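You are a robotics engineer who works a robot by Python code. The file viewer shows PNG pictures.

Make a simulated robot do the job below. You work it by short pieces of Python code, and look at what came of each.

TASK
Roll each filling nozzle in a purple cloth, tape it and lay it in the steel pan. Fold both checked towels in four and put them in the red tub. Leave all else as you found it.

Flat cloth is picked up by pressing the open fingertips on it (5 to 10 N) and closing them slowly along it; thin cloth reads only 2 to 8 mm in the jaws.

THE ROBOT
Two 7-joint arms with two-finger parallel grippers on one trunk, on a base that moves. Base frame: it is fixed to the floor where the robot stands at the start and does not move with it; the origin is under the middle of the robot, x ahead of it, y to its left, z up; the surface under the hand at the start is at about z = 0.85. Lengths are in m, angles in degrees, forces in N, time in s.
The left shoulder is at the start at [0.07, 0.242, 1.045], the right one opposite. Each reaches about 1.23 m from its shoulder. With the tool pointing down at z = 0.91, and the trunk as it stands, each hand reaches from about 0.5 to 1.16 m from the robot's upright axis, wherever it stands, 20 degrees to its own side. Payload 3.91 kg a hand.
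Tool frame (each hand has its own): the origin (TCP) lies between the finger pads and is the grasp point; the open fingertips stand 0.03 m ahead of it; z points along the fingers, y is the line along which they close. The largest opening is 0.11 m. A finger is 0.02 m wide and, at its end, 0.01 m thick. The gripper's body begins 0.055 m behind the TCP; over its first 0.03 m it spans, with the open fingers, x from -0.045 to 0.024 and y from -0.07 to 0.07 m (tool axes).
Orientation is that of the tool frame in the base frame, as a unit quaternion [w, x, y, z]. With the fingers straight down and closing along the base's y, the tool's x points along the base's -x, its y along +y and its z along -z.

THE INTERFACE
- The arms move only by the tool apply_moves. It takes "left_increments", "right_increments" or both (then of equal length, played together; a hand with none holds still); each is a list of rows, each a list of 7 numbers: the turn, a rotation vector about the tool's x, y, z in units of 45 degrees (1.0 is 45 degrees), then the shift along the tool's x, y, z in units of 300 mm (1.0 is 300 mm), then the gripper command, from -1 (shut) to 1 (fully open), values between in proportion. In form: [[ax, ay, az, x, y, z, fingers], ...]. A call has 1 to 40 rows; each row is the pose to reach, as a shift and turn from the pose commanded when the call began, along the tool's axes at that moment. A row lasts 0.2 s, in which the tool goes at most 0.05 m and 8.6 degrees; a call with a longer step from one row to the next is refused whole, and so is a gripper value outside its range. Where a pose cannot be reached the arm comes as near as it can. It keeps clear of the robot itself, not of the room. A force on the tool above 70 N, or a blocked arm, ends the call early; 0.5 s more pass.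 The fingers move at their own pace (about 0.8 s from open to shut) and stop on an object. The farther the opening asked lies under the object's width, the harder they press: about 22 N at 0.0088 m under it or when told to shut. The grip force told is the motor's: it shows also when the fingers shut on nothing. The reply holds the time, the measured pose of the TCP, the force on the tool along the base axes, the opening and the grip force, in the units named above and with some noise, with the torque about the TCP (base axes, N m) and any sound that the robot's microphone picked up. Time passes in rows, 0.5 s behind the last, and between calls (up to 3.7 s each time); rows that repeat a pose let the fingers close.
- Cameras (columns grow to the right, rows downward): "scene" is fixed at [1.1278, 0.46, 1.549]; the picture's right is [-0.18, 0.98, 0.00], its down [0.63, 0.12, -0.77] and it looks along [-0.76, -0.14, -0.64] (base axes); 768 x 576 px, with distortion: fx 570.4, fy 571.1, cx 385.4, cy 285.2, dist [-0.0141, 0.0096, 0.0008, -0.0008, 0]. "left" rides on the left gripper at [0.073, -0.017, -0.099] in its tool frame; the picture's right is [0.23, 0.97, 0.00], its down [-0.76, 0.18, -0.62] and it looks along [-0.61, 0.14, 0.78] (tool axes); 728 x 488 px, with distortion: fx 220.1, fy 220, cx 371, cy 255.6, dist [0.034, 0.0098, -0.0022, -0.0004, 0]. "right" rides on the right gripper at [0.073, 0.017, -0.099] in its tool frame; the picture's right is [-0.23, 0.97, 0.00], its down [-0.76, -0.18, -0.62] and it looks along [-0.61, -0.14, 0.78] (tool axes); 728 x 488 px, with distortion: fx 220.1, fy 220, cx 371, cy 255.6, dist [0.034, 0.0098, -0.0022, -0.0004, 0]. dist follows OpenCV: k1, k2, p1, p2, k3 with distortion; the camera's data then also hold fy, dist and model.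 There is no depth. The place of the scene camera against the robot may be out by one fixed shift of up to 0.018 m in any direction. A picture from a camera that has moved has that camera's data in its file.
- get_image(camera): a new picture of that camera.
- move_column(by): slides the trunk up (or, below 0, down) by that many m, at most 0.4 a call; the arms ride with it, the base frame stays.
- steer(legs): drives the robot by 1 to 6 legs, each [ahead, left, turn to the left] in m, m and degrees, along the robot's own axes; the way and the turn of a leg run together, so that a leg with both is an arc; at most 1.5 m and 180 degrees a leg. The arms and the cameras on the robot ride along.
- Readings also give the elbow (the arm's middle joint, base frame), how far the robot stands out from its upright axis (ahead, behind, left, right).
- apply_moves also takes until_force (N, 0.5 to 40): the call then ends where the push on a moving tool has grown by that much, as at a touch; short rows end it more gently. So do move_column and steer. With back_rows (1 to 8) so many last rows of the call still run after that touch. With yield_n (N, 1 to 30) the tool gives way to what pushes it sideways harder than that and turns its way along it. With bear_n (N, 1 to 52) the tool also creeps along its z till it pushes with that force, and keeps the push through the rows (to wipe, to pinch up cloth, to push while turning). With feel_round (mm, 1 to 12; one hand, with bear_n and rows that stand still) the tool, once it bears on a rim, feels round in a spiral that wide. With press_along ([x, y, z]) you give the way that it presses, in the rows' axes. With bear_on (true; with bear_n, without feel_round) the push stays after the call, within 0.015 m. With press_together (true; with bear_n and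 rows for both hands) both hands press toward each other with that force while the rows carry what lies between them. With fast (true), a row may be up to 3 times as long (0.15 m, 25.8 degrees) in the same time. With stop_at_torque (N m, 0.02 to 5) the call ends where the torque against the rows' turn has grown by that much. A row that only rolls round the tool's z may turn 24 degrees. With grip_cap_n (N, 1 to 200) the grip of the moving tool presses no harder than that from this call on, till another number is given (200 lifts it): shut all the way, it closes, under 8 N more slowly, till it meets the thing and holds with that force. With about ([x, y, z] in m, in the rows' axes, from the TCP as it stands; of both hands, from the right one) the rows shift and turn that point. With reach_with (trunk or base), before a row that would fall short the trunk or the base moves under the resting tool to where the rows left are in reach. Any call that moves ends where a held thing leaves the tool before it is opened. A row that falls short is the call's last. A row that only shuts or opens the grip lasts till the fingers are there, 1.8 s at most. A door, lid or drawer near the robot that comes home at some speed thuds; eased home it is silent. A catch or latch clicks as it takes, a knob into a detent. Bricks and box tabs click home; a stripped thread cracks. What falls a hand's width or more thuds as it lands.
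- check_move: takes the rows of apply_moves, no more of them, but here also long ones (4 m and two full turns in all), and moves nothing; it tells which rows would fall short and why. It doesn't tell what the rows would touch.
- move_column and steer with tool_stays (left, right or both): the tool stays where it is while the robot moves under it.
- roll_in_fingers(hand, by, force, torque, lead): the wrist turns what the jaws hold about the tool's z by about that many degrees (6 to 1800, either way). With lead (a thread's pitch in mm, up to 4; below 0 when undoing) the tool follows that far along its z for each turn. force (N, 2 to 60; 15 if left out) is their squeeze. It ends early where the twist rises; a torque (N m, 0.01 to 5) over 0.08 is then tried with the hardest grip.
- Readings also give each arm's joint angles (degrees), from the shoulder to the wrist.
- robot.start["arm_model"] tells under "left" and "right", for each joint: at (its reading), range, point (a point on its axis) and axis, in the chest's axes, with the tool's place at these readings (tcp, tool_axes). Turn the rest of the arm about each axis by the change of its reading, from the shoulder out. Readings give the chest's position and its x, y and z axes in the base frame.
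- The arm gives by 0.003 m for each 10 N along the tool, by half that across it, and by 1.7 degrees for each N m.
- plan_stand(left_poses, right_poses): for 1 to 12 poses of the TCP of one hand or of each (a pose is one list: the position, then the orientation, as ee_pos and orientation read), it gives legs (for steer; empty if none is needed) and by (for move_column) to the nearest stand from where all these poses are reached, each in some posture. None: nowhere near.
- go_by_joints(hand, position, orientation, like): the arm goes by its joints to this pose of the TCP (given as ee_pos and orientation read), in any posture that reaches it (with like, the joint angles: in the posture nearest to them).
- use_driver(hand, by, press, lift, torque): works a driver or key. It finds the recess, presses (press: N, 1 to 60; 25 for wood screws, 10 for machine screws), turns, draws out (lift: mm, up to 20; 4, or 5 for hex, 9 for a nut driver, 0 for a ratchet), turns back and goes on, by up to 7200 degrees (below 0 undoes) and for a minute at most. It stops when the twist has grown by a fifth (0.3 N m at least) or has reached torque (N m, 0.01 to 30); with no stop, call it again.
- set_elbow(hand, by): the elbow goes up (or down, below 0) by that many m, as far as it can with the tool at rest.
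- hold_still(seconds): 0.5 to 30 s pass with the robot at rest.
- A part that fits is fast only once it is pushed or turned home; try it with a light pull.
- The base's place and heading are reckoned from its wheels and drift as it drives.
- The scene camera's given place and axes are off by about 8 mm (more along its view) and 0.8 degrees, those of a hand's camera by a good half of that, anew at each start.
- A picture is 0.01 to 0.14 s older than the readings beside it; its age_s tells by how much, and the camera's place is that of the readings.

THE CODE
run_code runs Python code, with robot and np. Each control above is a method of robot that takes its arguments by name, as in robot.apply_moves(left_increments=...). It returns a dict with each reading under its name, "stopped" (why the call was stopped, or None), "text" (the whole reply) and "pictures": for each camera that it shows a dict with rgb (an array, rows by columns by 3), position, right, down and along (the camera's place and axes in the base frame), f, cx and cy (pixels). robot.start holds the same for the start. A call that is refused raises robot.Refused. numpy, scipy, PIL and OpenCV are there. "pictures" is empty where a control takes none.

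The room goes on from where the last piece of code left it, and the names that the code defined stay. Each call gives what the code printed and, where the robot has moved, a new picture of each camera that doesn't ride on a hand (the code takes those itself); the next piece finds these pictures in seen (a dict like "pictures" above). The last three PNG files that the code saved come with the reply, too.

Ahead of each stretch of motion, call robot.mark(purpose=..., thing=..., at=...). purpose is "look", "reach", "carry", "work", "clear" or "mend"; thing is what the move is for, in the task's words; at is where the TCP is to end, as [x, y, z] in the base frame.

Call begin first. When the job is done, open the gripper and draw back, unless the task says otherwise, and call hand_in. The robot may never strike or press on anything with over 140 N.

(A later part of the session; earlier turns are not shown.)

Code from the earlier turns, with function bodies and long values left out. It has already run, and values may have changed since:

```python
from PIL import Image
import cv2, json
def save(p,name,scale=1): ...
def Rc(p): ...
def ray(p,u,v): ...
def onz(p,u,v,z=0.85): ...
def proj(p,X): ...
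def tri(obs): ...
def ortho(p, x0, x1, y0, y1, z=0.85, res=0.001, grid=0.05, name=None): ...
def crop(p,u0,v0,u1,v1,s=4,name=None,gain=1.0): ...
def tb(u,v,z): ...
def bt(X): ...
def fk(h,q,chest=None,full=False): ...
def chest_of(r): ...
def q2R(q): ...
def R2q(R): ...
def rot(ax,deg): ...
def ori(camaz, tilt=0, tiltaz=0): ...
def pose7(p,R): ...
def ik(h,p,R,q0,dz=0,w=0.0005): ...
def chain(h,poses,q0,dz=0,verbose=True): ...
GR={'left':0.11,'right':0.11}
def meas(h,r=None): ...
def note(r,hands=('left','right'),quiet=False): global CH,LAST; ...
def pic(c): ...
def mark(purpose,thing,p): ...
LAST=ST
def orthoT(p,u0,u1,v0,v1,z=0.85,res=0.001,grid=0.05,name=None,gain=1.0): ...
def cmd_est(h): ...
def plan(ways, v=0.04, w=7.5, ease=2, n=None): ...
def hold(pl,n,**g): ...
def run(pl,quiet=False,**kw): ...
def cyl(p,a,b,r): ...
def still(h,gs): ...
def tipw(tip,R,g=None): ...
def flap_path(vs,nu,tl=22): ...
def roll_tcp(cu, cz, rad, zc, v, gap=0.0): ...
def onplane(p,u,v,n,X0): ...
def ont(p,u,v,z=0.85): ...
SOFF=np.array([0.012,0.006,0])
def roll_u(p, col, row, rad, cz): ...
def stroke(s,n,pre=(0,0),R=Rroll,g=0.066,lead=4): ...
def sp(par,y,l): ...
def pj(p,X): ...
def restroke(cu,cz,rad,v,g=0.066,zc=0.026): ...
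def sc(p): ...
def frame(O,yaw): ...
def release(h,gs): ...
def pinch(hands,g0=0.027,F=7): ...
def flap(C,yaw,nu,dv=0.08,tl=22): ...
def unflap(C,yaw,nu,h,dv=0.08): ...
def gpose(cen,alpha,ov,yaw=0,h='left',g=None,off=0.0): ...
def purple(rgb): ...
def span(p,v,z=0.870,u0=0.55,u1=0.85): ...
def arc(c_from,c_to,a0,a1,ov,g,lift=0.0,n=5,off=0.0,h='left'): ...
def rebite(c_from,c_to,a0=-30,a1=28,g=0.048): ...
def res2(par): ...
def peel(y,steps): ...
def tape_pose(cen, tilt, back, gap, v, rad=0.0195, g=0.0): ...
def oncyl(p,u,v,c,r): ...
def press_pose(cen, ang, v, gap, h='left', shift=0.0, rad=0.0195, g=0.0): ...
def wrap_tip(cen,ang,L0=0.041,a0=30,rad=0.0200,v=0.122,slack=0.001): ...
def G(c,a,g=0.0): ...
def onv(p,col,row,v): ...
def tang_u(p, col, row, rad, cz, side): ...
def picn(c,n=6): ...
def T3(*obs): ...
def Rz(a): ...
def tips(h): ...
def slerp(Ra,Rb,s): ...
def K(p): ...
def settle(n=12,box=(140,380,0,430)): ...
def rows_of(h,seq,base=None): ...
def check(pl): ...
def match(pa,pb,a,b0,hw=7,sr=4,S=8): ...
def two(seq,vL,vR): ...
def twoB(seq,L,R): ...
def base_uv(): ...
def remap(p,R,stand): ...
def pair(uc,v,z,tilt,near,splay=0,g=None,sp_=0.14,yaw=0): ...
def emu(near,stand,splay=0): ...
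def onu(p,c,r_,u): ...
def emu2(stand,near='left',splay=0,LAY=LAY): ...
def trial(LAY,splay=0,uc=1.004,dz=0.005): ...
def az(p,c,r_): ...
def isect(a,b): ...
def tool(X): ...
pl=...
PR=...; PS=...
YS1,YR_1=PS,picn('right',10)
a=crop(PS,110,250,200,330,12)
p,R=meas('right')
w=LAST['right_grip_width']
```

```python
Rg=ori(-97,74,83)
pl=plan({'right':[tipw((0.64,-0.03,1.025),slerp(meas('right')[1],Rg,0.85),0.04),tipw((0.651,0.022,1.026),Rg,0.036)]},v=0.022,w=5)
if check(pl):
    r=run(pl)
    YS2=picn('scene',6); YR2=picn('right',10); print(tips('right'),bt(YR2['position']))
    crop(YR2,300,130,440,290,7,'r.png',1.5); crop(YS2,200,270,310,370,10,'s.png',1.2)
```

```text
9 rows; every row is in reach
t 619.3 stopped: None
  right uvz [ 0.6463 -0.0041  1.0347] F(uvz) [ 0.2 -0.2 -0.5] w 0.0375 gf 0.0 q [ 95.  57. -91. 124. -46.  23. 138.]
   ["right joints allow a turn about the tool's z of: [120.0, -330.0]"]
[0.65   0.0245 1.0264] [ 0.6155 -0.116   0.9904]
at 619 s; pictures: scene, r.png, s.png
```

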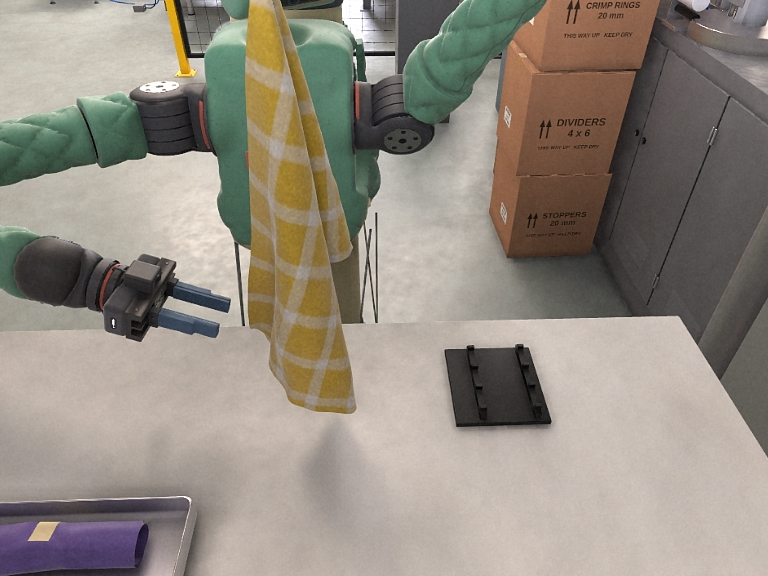

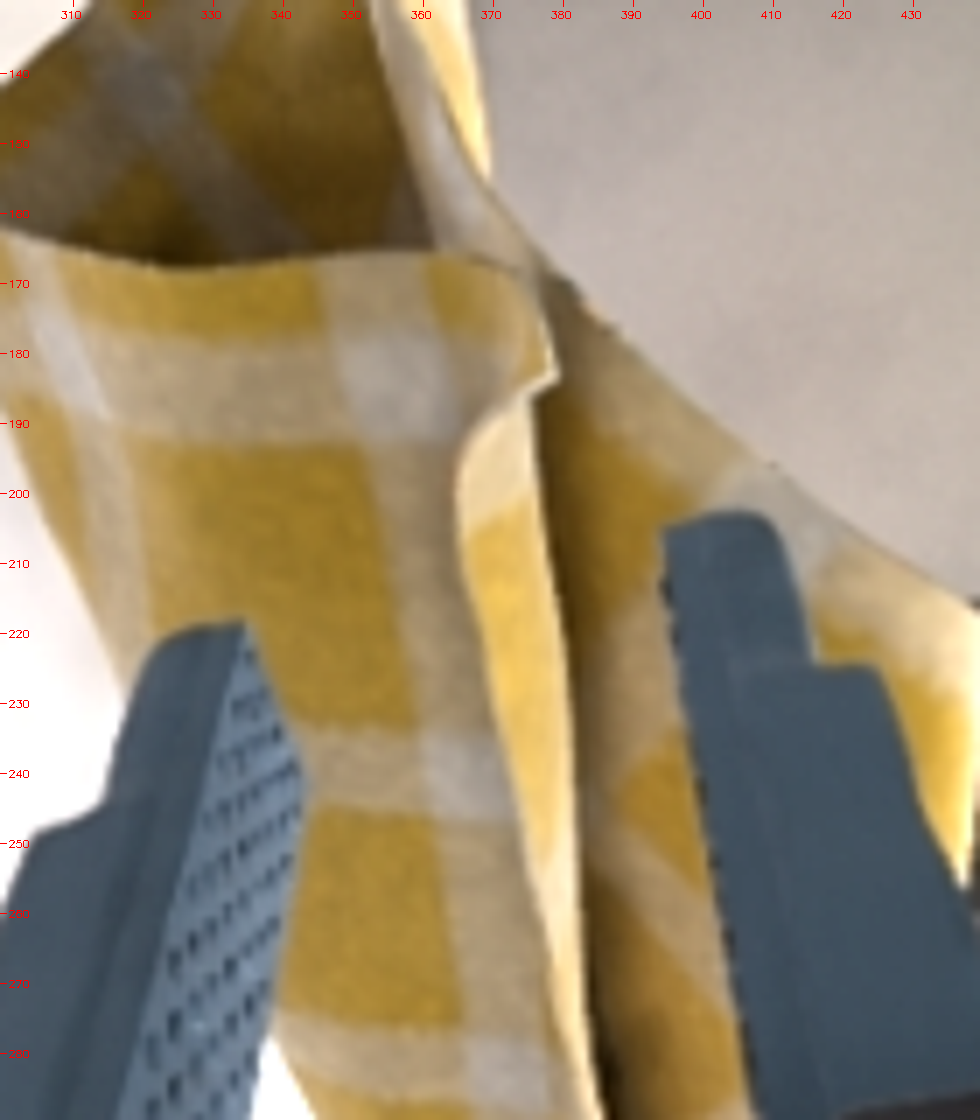

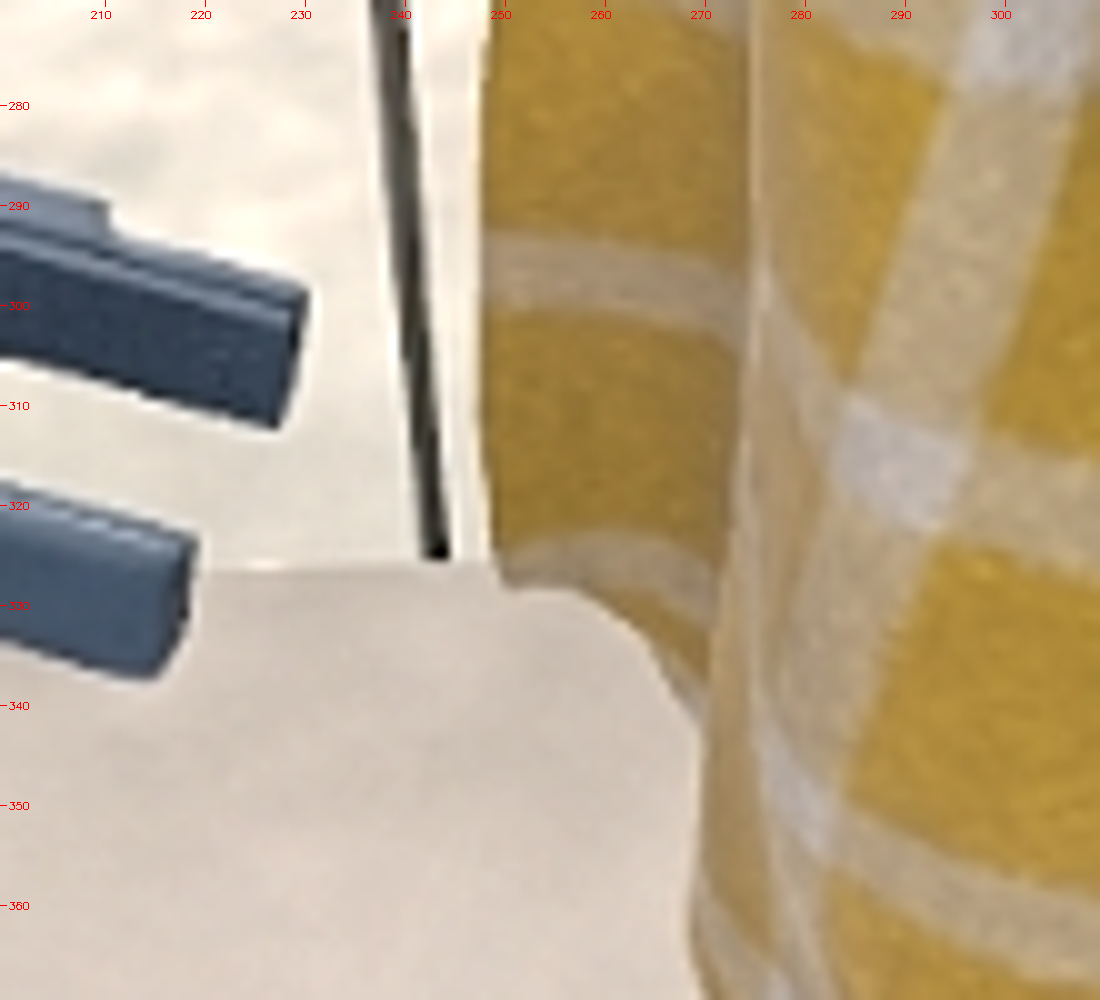

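```python
p_,R_=meas('right')
X1=T3((YR_1,368,197),(YR2,365,198)); print(X1,tool(X1[0]))
X2=T3((YR_1,375.5,188),(YR2,375,186)); print(X2,tool(X2[0]))
X3=T3((YR_1,379,234),(YR2,377,253)); print(X3,tool(X3[0]))
SOFF0=SOFF.copy()
tp=tips('right'); obs=np.array([223.5,317.3]); pr=pj(sc(YS2),tp)[0]; print('tips pred',pr,'obs',obs)
d=np.linalg.norm(tb(*tp)-np.array(sc(YS2)['position']))
SOFF=SOFF+bt((np.array(YS2['right'])*(pr[0]-obs[0])+np.array(YS2['down'])*(pr[1]-obs[1]))*d/570); print(SOFF,pj(sc(YS2),tp))
X4=T3((sc(YS2),250,328),(YR2,365,198)); print(X4,tool(X4[0]))
X5=T3((sc(YS2),248,296),(YR2,375,253)); print(X5,tool(X5[0]))
```

```text
(array([0.6599, 0.0627, 1.013 ]), [0.0002, 0.0002]) [ 0.002  -0.0051  0.0713]
(array([0.6527, 0.0762, 1.0058]), [0.0007, 0.0007]) [0.0054 0.0038 0.0853]
(array([0.6644, 0.0782, 1.0717]), [0.0033, 0.0033]) [-0.0588 -0.0076  0.0703]
tips pred [228.2107 319.3724] obs [223.5 317.3]
[ 0.014   0.0125 -0.0022] [[223.3214 317.2168]]
(array([0.6586, 0.0592, 1.0128]), [0.0007, 0.0007]) [ 0.0032 -0.0042  0.0679]
(array([0.6606, 0.0659, 1.0664]), [0.0042, 0.0042]) [-0.0502 -0.0053  0.0596]
at 619 s; pictures: none, as the robot has not moved
```

```python
t0=tips('right'); ex,ey,ez=[bt(R_[:,i]) for i in range(3)]
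tg=t0-0.0065*ex-0.0005*ey+0.0605*ez; print(tg)
pl=plan({'right':[tipw(t0-0.006*ex-0.002*ey+0.03*ez,Rg,0.032),tipw(tg,Rg,0.028)]},v=0.013,ease=1)
hold(pl,1,right=0.014); hold(pl,3,right=0.0)
r=run(pl)
YS3=picn('scene',6); YR3=picn('right',10); print(tips('right'),tips('left'))
crop(YR3,300,130,440,290,7,'r.png',1.5); crop(YS3,200,270,310,370,10,'s.png',1.2)
```

```text
[0.658  0.0839 1.0158]
t 622.2 stopped: None
  right uvz [0.6545 0.0554 1.0244] F(uvz) [-0.1 -0.4 -0.5] w 0.002 gf 21.8 q [ 98.  50. -95. 122. -49.  17. 141.]
   ["right joints allow a turn about the tool's z of: [130.0, -330.0]"]
[0.658  0.0841 1.0163] [0.6796 0.1311 1.4598]
at 622 s; pictures: scene, r.png, s.png
```

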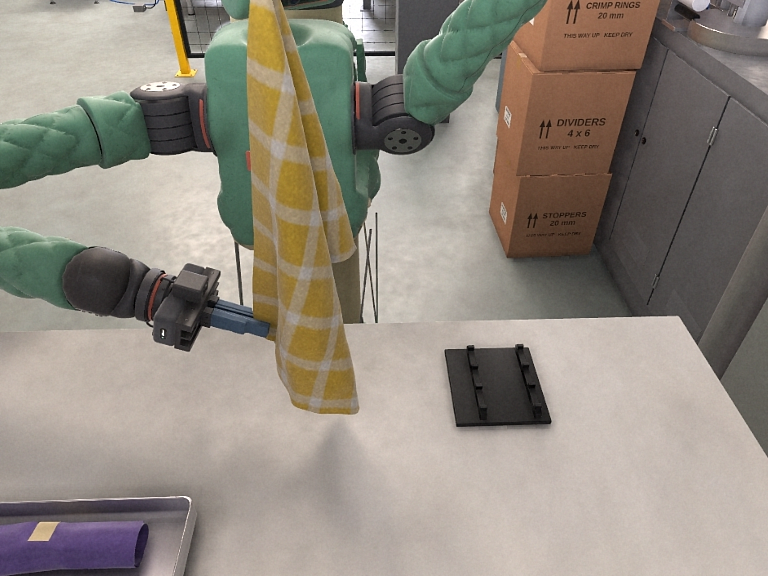

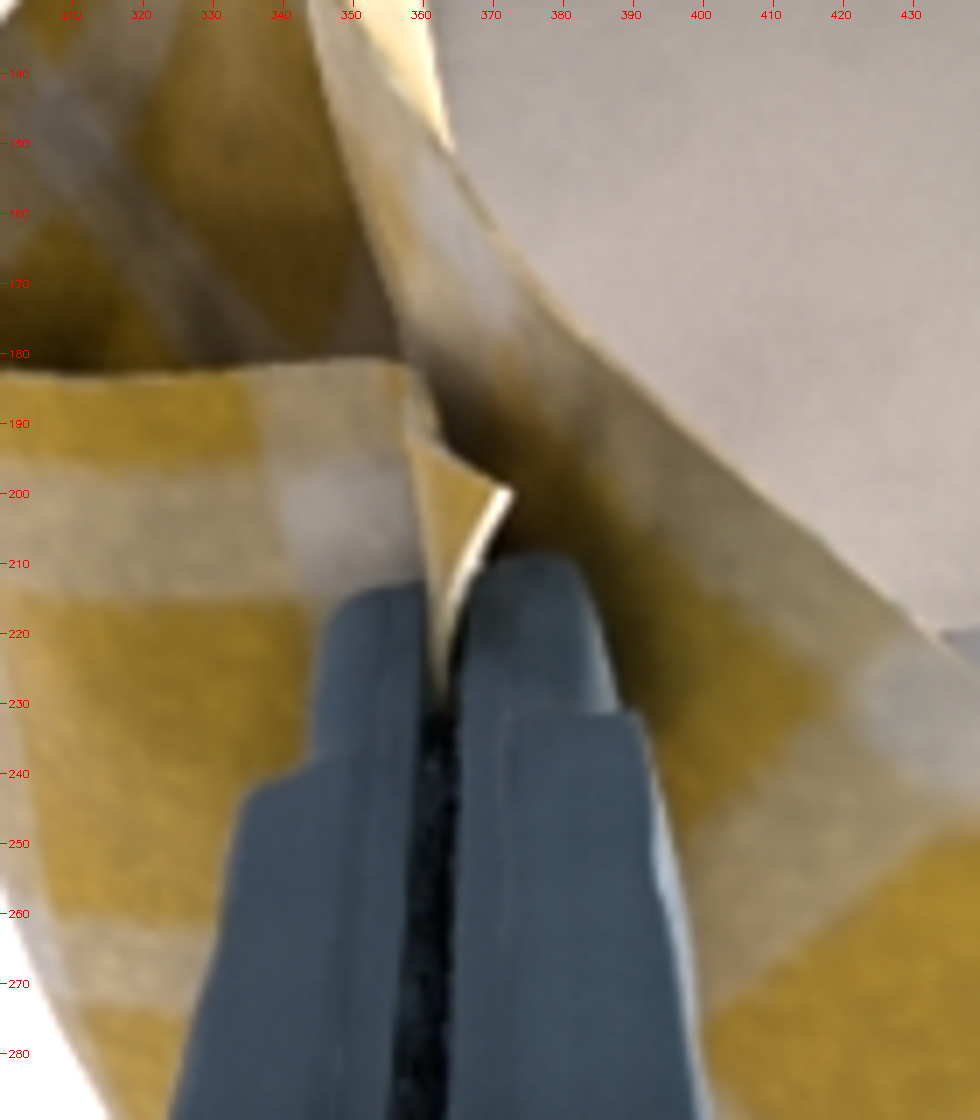

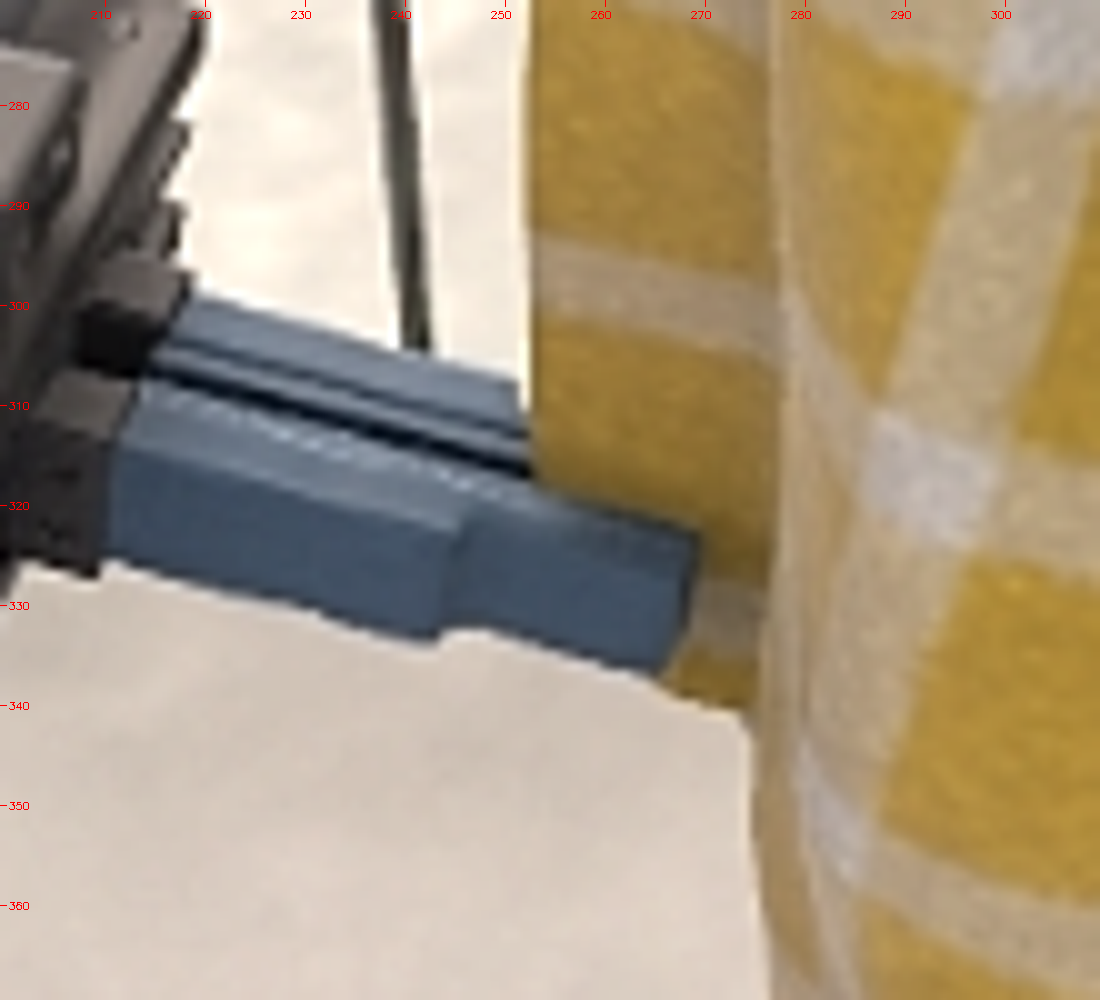

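```python
import inspect
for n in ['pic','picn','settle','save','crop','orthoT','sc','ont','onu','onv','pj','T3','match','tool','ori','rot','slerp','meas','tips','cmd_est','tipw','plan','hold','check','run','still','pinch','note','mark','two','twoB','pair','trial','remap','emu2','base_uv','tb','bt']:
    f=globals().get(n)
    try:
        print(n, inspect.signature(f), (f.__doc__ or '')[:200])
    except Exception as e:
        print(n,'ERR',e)
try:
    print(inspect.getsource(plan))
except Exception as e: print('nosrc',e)
print(tips('left'),tips('right'))
print(base_uv())
```

```text
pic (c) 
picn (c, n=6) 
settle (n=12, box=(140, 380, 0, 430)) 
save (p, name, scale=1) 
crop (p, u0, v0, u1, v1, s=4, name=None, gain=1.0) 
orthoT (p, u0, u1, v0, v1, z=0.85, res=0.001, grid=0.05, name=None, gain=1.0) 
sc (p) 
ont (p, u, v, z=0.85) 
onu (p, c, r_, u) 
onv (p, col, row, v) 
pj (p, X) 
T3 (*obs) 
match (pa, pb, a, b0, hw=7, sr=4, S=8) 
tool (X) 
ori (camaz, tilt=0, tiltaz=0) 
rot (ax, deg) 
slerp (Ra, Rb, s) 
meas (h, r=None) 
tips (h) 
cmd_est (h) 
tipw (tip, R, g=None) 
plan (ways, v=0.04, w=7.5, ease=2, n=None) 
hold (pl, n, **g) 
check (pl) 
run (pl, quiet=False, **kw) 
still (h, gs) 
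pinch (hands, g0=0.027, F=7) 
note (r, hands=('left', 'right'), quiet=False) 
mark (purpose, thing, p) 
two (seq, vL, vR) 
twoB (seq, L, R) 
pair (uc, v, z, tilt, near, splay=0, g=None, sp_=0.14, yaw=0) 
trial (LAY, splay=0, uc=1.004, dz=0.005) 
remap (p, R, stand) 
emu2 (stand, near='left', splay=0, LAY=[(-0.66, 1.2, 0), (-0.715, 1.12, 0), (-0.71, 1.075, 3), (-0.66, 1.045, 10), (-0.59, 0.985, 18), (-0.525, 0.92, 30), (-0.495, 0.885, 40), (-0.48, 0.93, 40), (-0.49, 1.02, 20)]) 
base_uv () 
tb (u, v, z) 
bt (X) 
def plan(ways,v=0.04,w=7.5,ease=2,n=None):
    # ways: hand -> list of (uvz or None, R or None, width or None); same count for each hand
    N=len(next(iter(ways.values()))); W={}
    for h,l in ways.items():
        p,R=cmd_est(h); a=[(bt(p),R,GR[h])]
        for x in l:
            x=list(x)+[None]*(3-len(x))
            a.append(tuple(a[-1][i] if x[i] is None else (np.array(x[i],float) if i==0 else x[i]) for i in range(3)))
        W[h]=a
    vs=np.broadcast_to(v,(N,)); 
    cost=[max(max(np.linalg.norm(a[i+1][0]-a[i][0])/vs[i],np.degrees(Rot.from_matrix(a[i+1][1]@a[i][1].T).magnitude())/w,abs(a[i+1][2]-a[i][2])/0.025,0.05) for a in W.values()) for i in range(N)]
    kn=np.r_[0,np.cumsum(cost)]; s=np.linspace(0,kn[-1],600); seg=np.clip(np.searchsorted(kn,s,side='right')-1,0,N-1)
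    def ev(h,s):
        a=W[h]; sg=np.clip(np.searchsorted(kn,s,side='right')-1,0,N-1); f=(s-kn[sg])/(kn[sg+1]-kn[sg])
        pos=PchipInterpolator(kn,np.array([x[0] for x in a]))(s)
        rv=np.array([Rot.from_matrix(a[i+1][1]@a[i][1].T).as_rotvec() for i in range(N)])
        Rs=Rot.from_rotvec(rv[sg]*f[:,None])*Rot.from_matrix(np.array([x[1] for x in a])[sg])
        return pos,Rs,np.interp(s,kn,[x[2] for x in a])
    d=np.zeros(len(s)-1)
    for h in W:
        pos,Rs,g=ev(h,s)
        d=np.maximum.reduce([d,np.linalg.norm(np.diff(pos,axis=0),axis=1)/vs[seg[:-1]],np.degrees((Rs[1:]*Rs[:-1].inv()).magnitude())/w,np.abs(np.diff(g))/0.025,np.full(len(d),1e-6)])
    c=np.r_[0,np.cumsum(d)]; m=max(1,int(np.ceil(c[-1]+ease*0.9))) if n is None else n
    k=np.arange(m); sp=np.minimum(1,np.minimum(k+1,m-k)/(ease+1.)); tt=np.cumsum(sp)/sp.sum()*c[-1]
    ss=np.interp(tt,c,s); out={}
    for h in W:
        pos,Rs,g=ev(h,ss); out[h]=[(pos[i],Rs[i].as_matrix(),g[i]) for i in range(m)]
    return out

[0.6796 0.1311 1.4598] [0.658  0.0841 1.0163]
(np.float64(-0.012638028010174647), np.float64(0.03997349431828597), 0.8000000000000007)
at 622 s; pictures: none, as the robot has not moved
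```

```python
S=picn('scene'); save(S,'s.png',1.5)
L=picn('left'); save(L,'l.png',1.5)
Rr=picn('right'); save(Rr,'r.png',1.5)
```

```text
at 622 s; pictures: s.png, l.png, r.png
```

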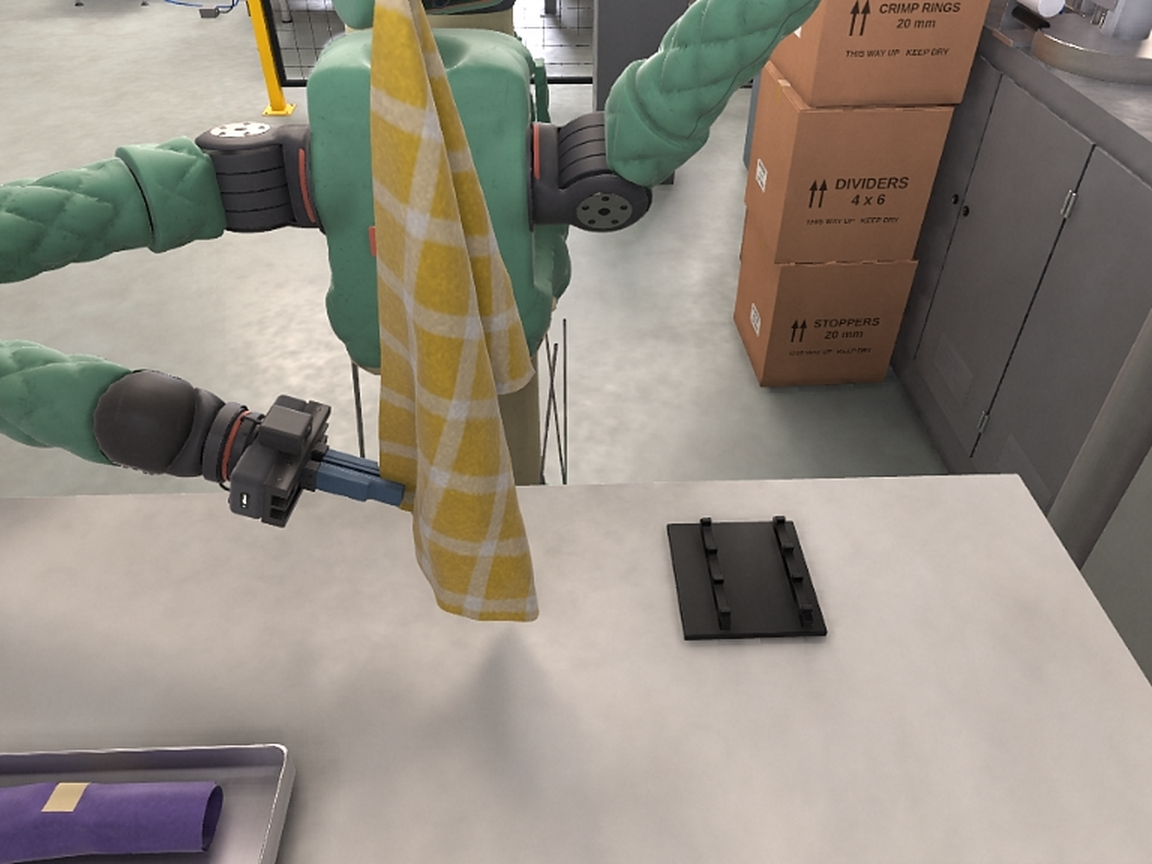

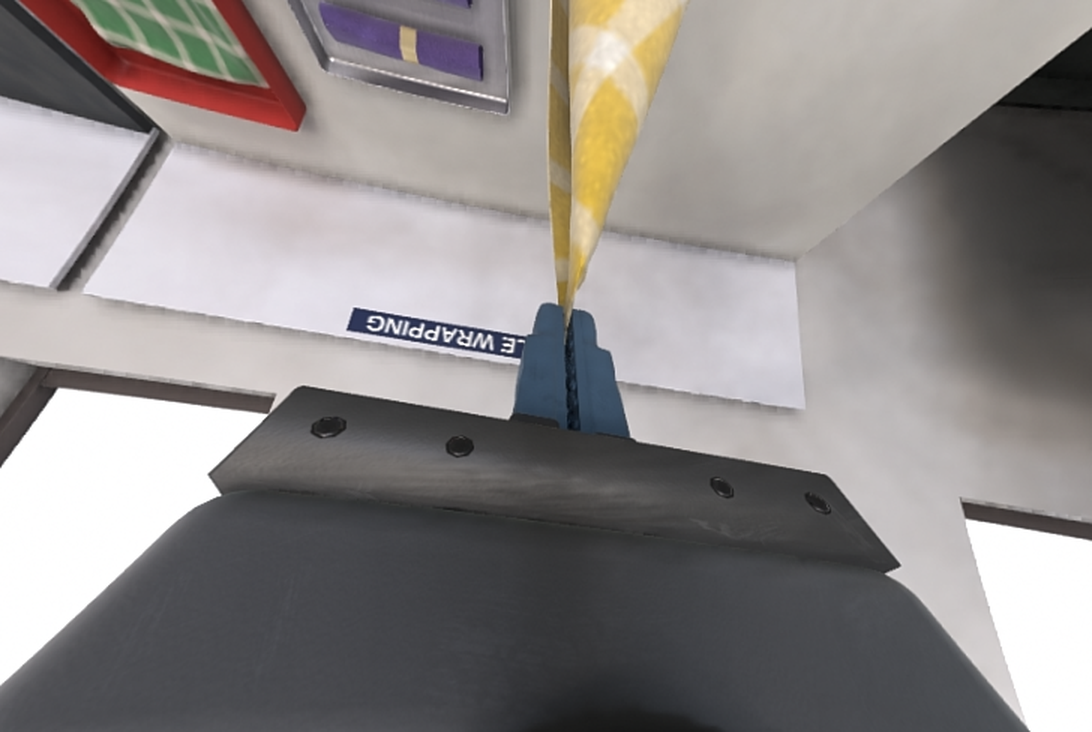

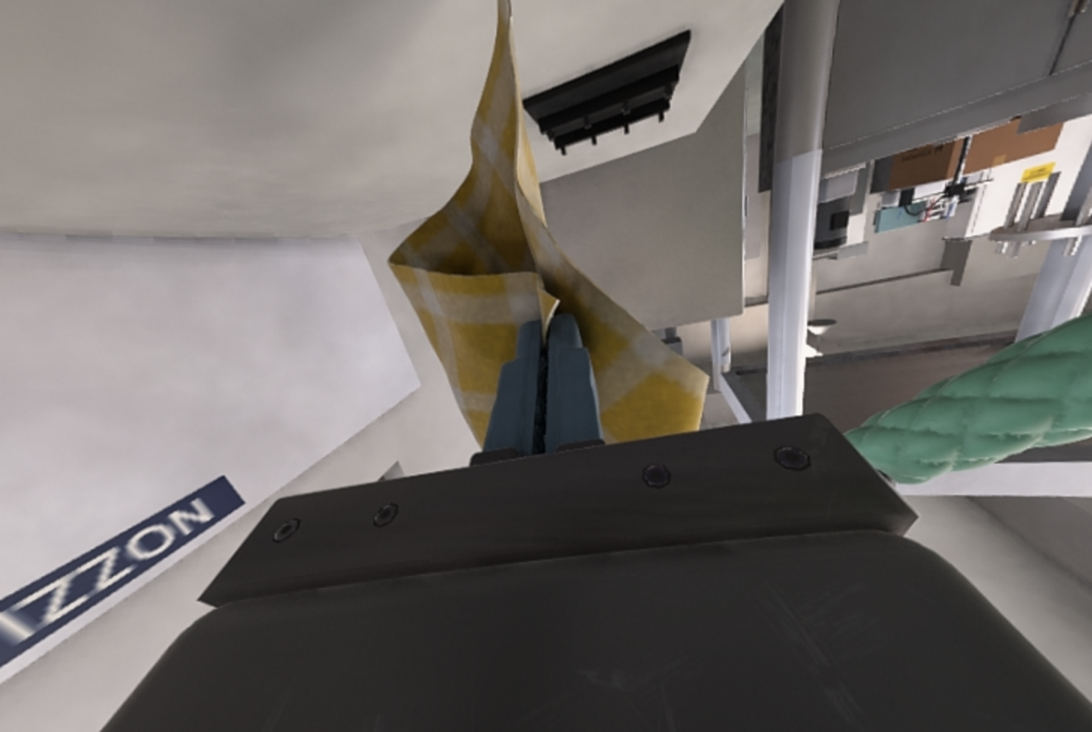

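```python
RL0=meas('left')[1]; RR0=meas('right')[1]
RL1=ori(90,45,-90); RR1=ori(-90,18,0)
SP=[((0.667,0.145,1.465),25,0.438,0.22),((0.642,0.165,1.46),45,0.435,0.48),((0.612,0.185,1.40),65,0.438,0.74),((0.59,0.193,1.32),80,0.442,0.91),((0.58,0.195,1.26),90,0.447,1.0)]
w={'left':[],'right':[]}
for Lp,th,d,s in SP:
    Lp=np.array(Lp); a=np.radians(th); Rp=Lp-d*np.array([0.04*(1-s),np.sin(a),np.cos(a)])
    w['left'].append(tipw(Lp,slerp(RL0,RL1,s),0.0)); w['right'].append(tipw(Rp,slerp(RR0,RR1,s),0.0))
print(GR)
pl=plan(w,v=0.024,w=6)
for (a,Ra,_),(b,Rb,_) in list(zip(pl['left'],pl['right']))[::2]:
    ta=a+0.03*bt(Ra[:,2]); tb_=b+0.03*bt(Rb[:,2]); print(ta,tb_,round(np.linalg.norm(ta-tb_),4))
check(pl)
print(LAST['left_joint angles'],LAST['right_joint angles'])
for h in ('left','right'): print(h,[j['range'] for j in robot.start['arm_model'][h]['joints']] if 'joints' in robot.start['arm_model'][h] else robot.start['arm_model'][h].keys())
```

```text
{'left': np.float64(0.0), 'right': 0.0}
[0.6792 0.1317 1.4603] [0.658  0.0766 1.0183] 0.446
[0.6766 0.135  1.4626] [0.6575 0.0398 1.0302] 0.4433
[0.6721 0.1399 1.4644] [ 0.6557 -0.0029  1.0483] 0.4402
[0.6664 0.1455 1.465 ] [ 0.6531 -0.0438  1.0702] 0.4381
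[0.6591 0.1516 1.4645] [ 0.648  -0.0812  1.0971] 0.4351
[0.6503 0.1585 1.4625] [ 0.6402 -0.1154  1.1275] 0.4329
[0.6397 0.1666 1.4585] [ 0.6311 -0.1494  1.1582] 0.4361
[0.6262 0.1765 1.435 ] [ 0.6196 -0.1836  1.1889] 0.4362
[0.6105 0.1857 1.3957] [ 0.6061 -0.2145  1.2172] 0.4382
[0.5974 0.1909 1.3513] [ 0.5946 -0.2334  1.2339] 0.4403
[0.5873 0.1937 1.3059] [ 0.586  -0.2452  1.2475] 0.4427
[0.581  0.1949 1.2677] [ 0.5808 -0.2513  1.2581] 0.4463
24 rows; every row is in reach
[153.7, 31.1, -108.4, 91.4, 115.8, -84.1, 50.8] [97.6, 50.1, -95.1, 122.1, -48.8, 17.3, 141.1]
left dict_keys(['at', 'range', 'point', 'axis', 'slides', 'tcp', 'tool_axes'])
right dict_keys(['at', 'range', 'point', 'axis', 'slides', 'tcp', 'tool_axes'])
at 622 s; pictures: scene
```

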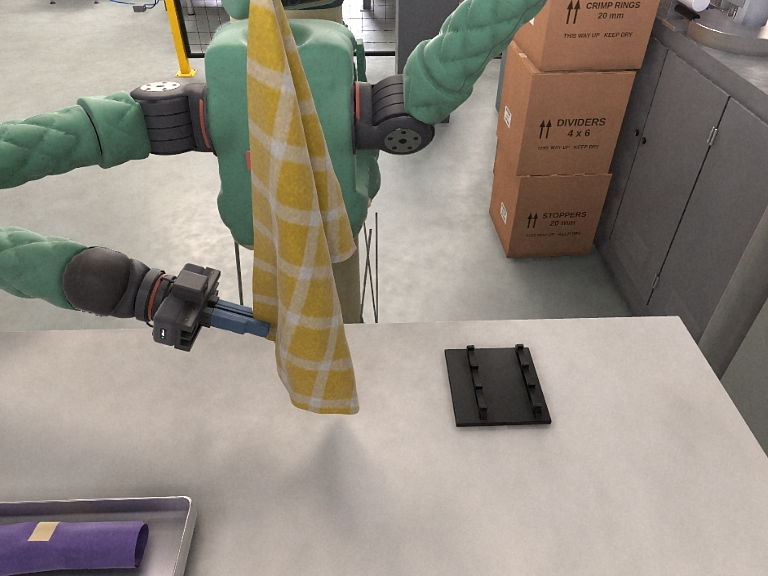

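```python
def seqchk(w):
    r=robot.check_move(**{h+'_increments':rows_of(h,s) for h,s in w.items()}); print(r['text'][:700])
F1=[(0.575,1.195,16),(0.60,1.162,12),(0.665,1.135,6),(0.74,1.075,2),(0.795,0.985,5)]
for RLe in (ori(20,45,-70),ori(0,45,-90),ori(45,45,-45)):
    ww={h:list(w[h]) for h in w}
    for u_,z_,t_ in F1:
        ww['left'].append(tipw((u_,0.2,z_),RL1,0.0)); ww['right'].append(tipw((u_,-0.262,z_),ori(-90,t_,0),0.0))
    for (du,z_,t_),s in zip([(0.115,0.955,22),(0.055,0.915,38),(0.012,0.882,45),(0,0.869,45)],(0.45,0.8,1,1)):
        ww['left'].append(tipw((0.625+du,0.2,z_),slerp(RL1,RLe,s),0.0)); ww['right'].append(tipw((0.625+du,-0.262,z_),ori(-90,t_,0),0.0))
    seqchk(ww)
print(robot.start['arm_model']['left']['range'])
```

```text
every row is in reach
every row is in reach
every row is in reach
[[-66.0, 170.0], [-23.0, 147.0], [-147.0, 147.0], [2.0, 144.0], [-164.0, 164.0], [-115.0, 115.0], [-172.0, 172.0]]
at 622 s; pictures: scene
```

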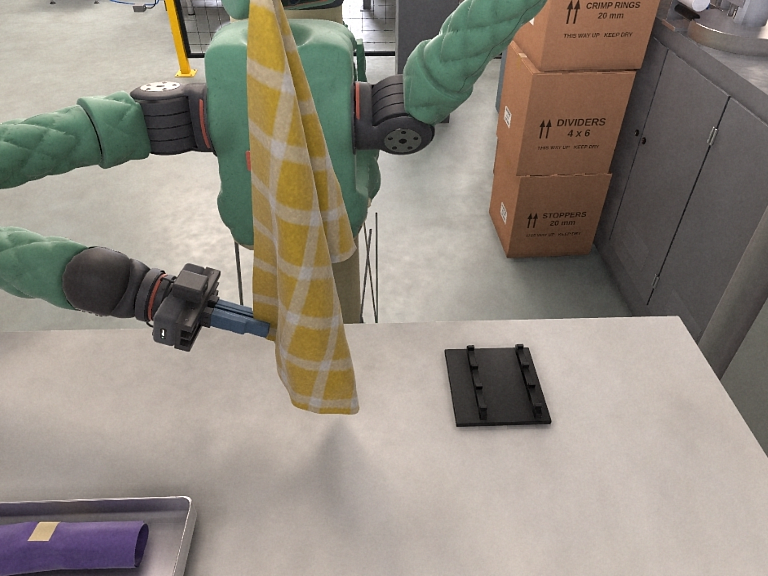

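```python
mark('work','yellow checked towel: spread it by its long edge',tb(*pl['right'][-1][0]))
r=run(pl)
settle(box=(0,400,50,500))
S=picn('scene'); save(S,'s.png',1.5)
L=picn('left'); save(L,'l.png',1.5)
Rr=picn('right'); save(Rr,'r.png',1.5)
print(tips('left'),tips('right'))
```

```text
t 627.7 stopped: None
  left uvz [0.5796 0.2161 1.2805] F(uvz) [-1.  -3.2 -1.2] w 0.002 gf 21.9 q [123.  59. -86. 113. 141. -71. -30.]
  right uvz [ 0.5703 -0.2504  1.2889] F(uvz) [-0.1  2.2  0.1] w 0.002 gf 21.8 q [141.  59. -99. 116. -67. 100. 148.]
   ["left joints allow a turn about the tool's z of: [170.0, -220.0]", "right joints allow a turn about the tool's z of: [20.0, -320.0]"]
627.7 287; 627.7 542; 627.7 368; 627.7 0; [0.5796 0.1947 1.2594] [ 0.5795 -0.2504  1.2604]
at 629 s; pictures: scene, s.png, l.png, r.png
```

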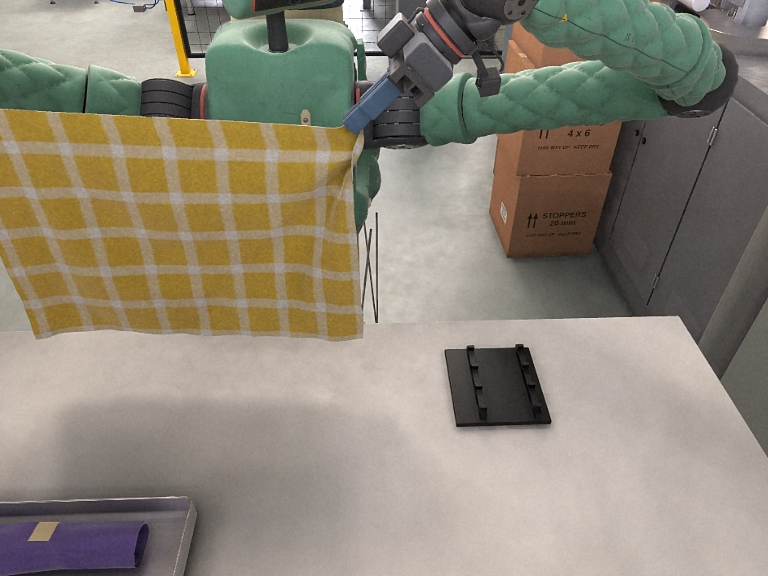

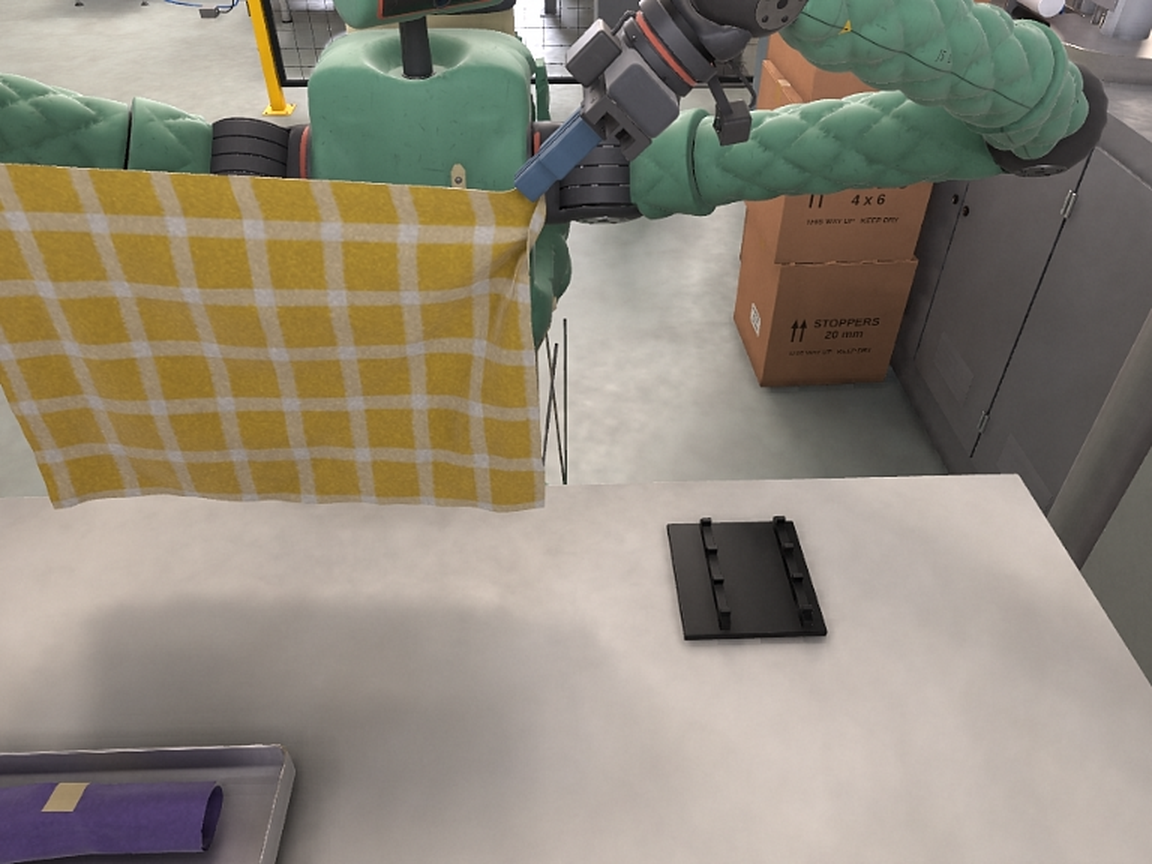

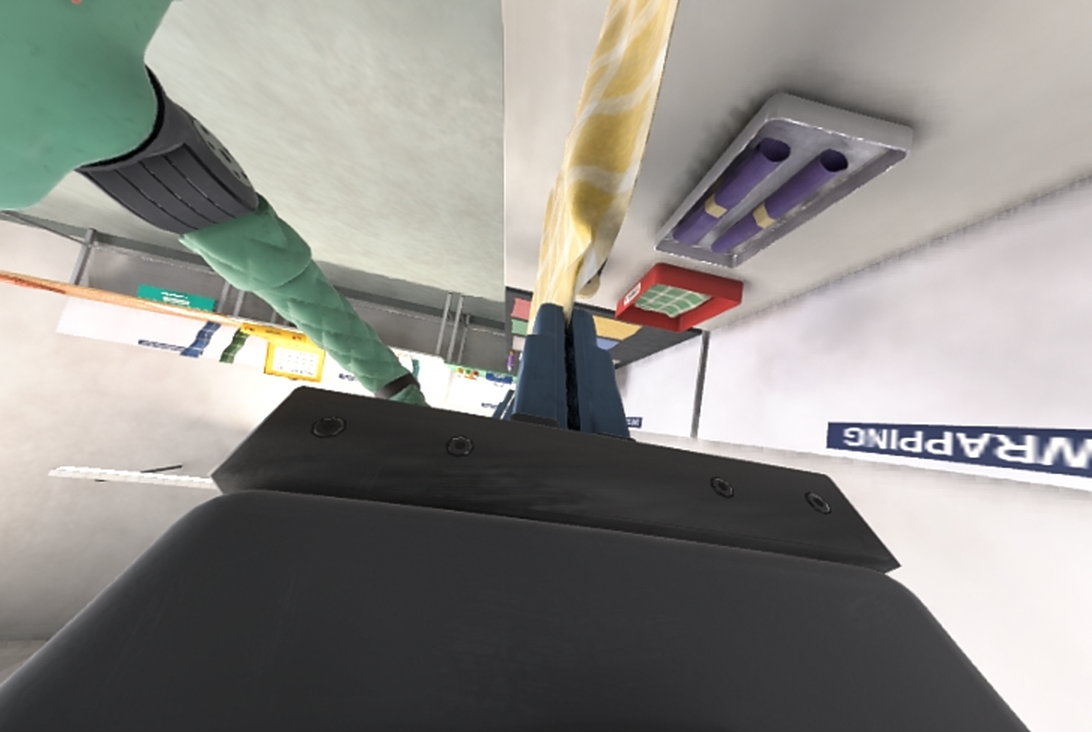

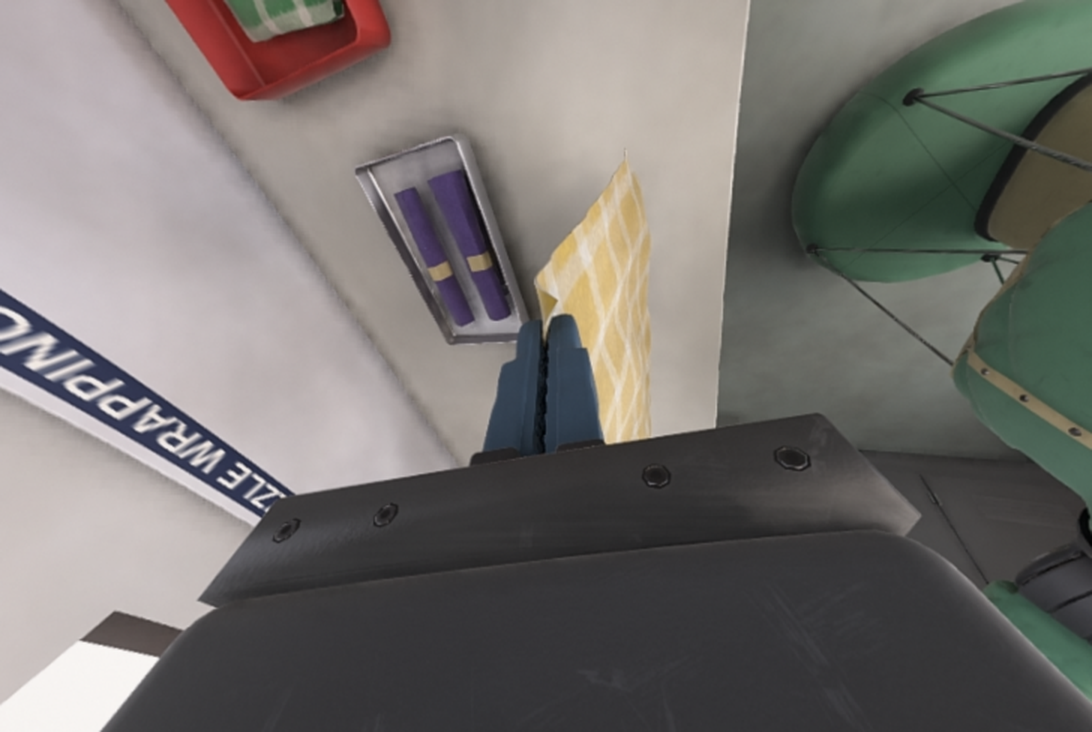

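```python
crop(S,280,80,400,220,7,'s.png')
crop(L,320,120,450,240,7,'l.png')
crop(Rr,330,85,460,240,6,'r.png')
Ss=sc(S)
print('bottom L',onu(Ss,363,338,0.585),'bottom R',onu(Ss,37,338,0.585), 'top edge',onu(Ss,340,127,0.58),onu(Ss,5,110,0.58))
print(T3((Ss,37,338),(Rr,417,100)))
```

```text
bottom L [0.585  0.2082 0.9164] bottom R [ 0.585  -0.2865  0.9317] top edge [0.58   0.1899 1.261 ] [ 0.58   -0.1873  1.2873]
(array([ 0.5966, -0.2778,  0.9426]), [0.0006, 0.0006])
at 629 s; pictures: s.png, l.png, r.png
```

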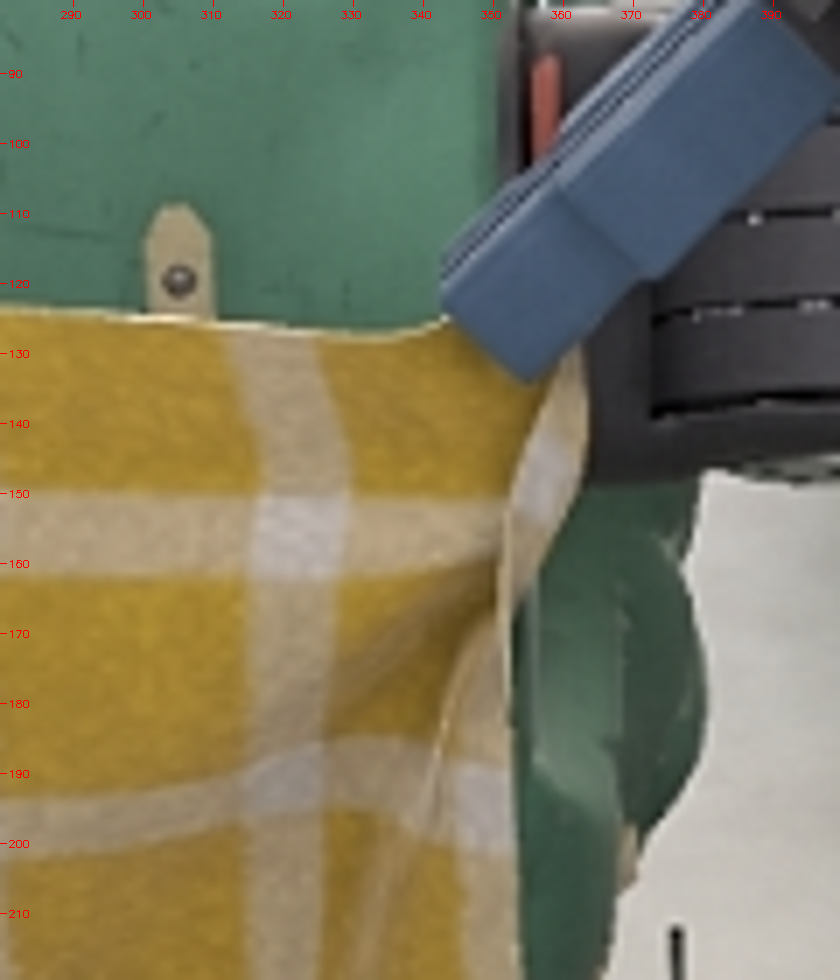

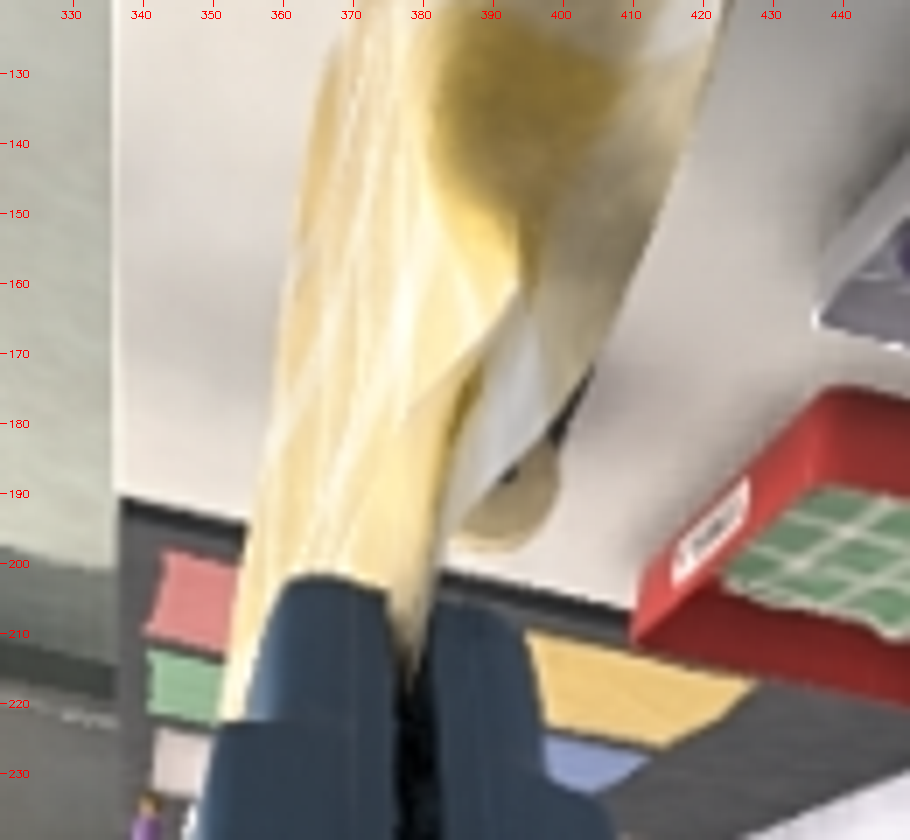

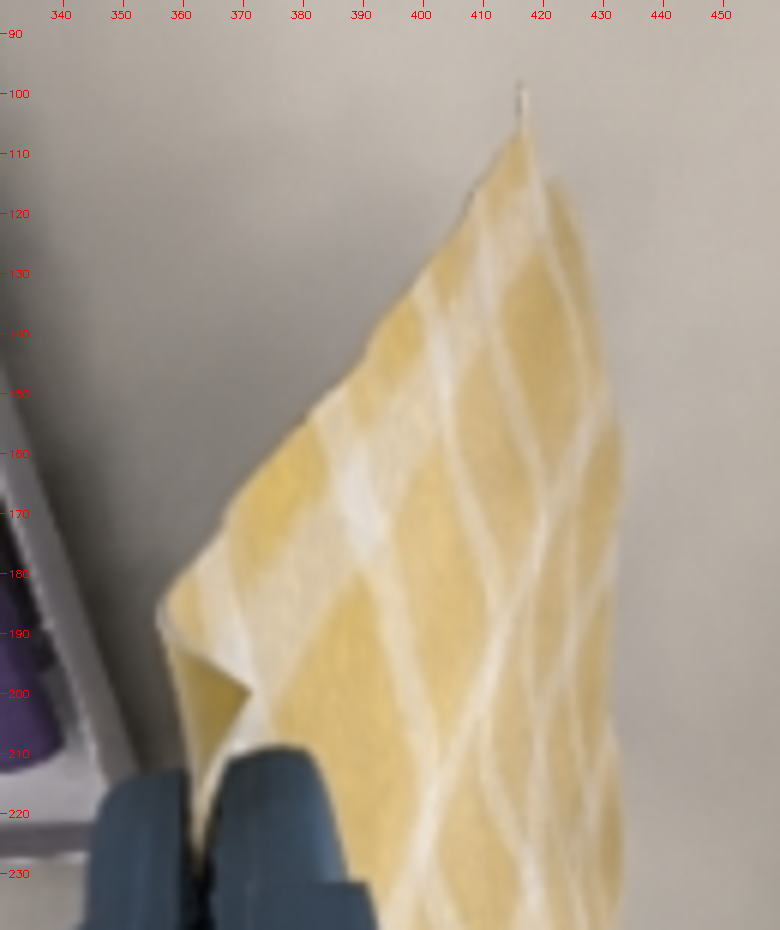

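```python
print('left edge', onv(L,449,2,0.205), onv(L,424,120,0.205))
F1=[(0.574,1.192,16),(0.602,1.158,12),(0.667,1.131,6),(0.742,1.071,2),(0.795,0.983,5)]
w={'left':[tipw((u_+0.004*(i<2),0.194,z_+0.02),RL1,0.0) for i,(u_,z_,t_) in enumerate(F1)],
   'right':[tipw((u_,-0.249,z_),ori(-90,t_,0),0.0) for u_,z_,t_ in F1]}
pl=plan(w,v=0.022,w=6)
if check(pl):
    mark('work','yellow checked towel: lay its lower half on the table for the first fold',tb(*pl['right'][-1][0]))
    r=run(pl)
    settle(box=(200,520,0,430))
    S=picn('scene'); save(S,'s.png',1.5)
    L=picn('left'); save(L,'l.png',1.5)
    Rr=picn('right'); save(Rr,'r.png',1.5)
    print(tips('left'),tips('right'))
```

```text
left edge [0.606  0.205  1.0999] [0.6014 0.205  1.1854]
20 rows; every row is in reach
t 634.2 stopped: None
  left uvz [0.7962 0.214  1.0241] F(uvz) [-1.4 -1.8 -1. ] w 0.002 gf 22.5 q [103.  51. -95.  98. 132. -62. -51.]
  right uvz [ 0.7924 -0.2512  1.0126] F(uvz) [-0.2  1.2  0.2] w 0.002 gf 21.7 q [ 118.   50. -111.  100.  -77.   85.  137.]
   ["left joints allow a turn about the tool's z of: [130.0, -240.0]", "right joints allow a turn about the tool's z of: [30.0, -310.0]"]
634.2 6; [0.7963 0.1928 1.0028] [ 0.7949 -0.2512  0.9827]
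at 635 s; pictures: scene, s.png, l.png, r.png
```

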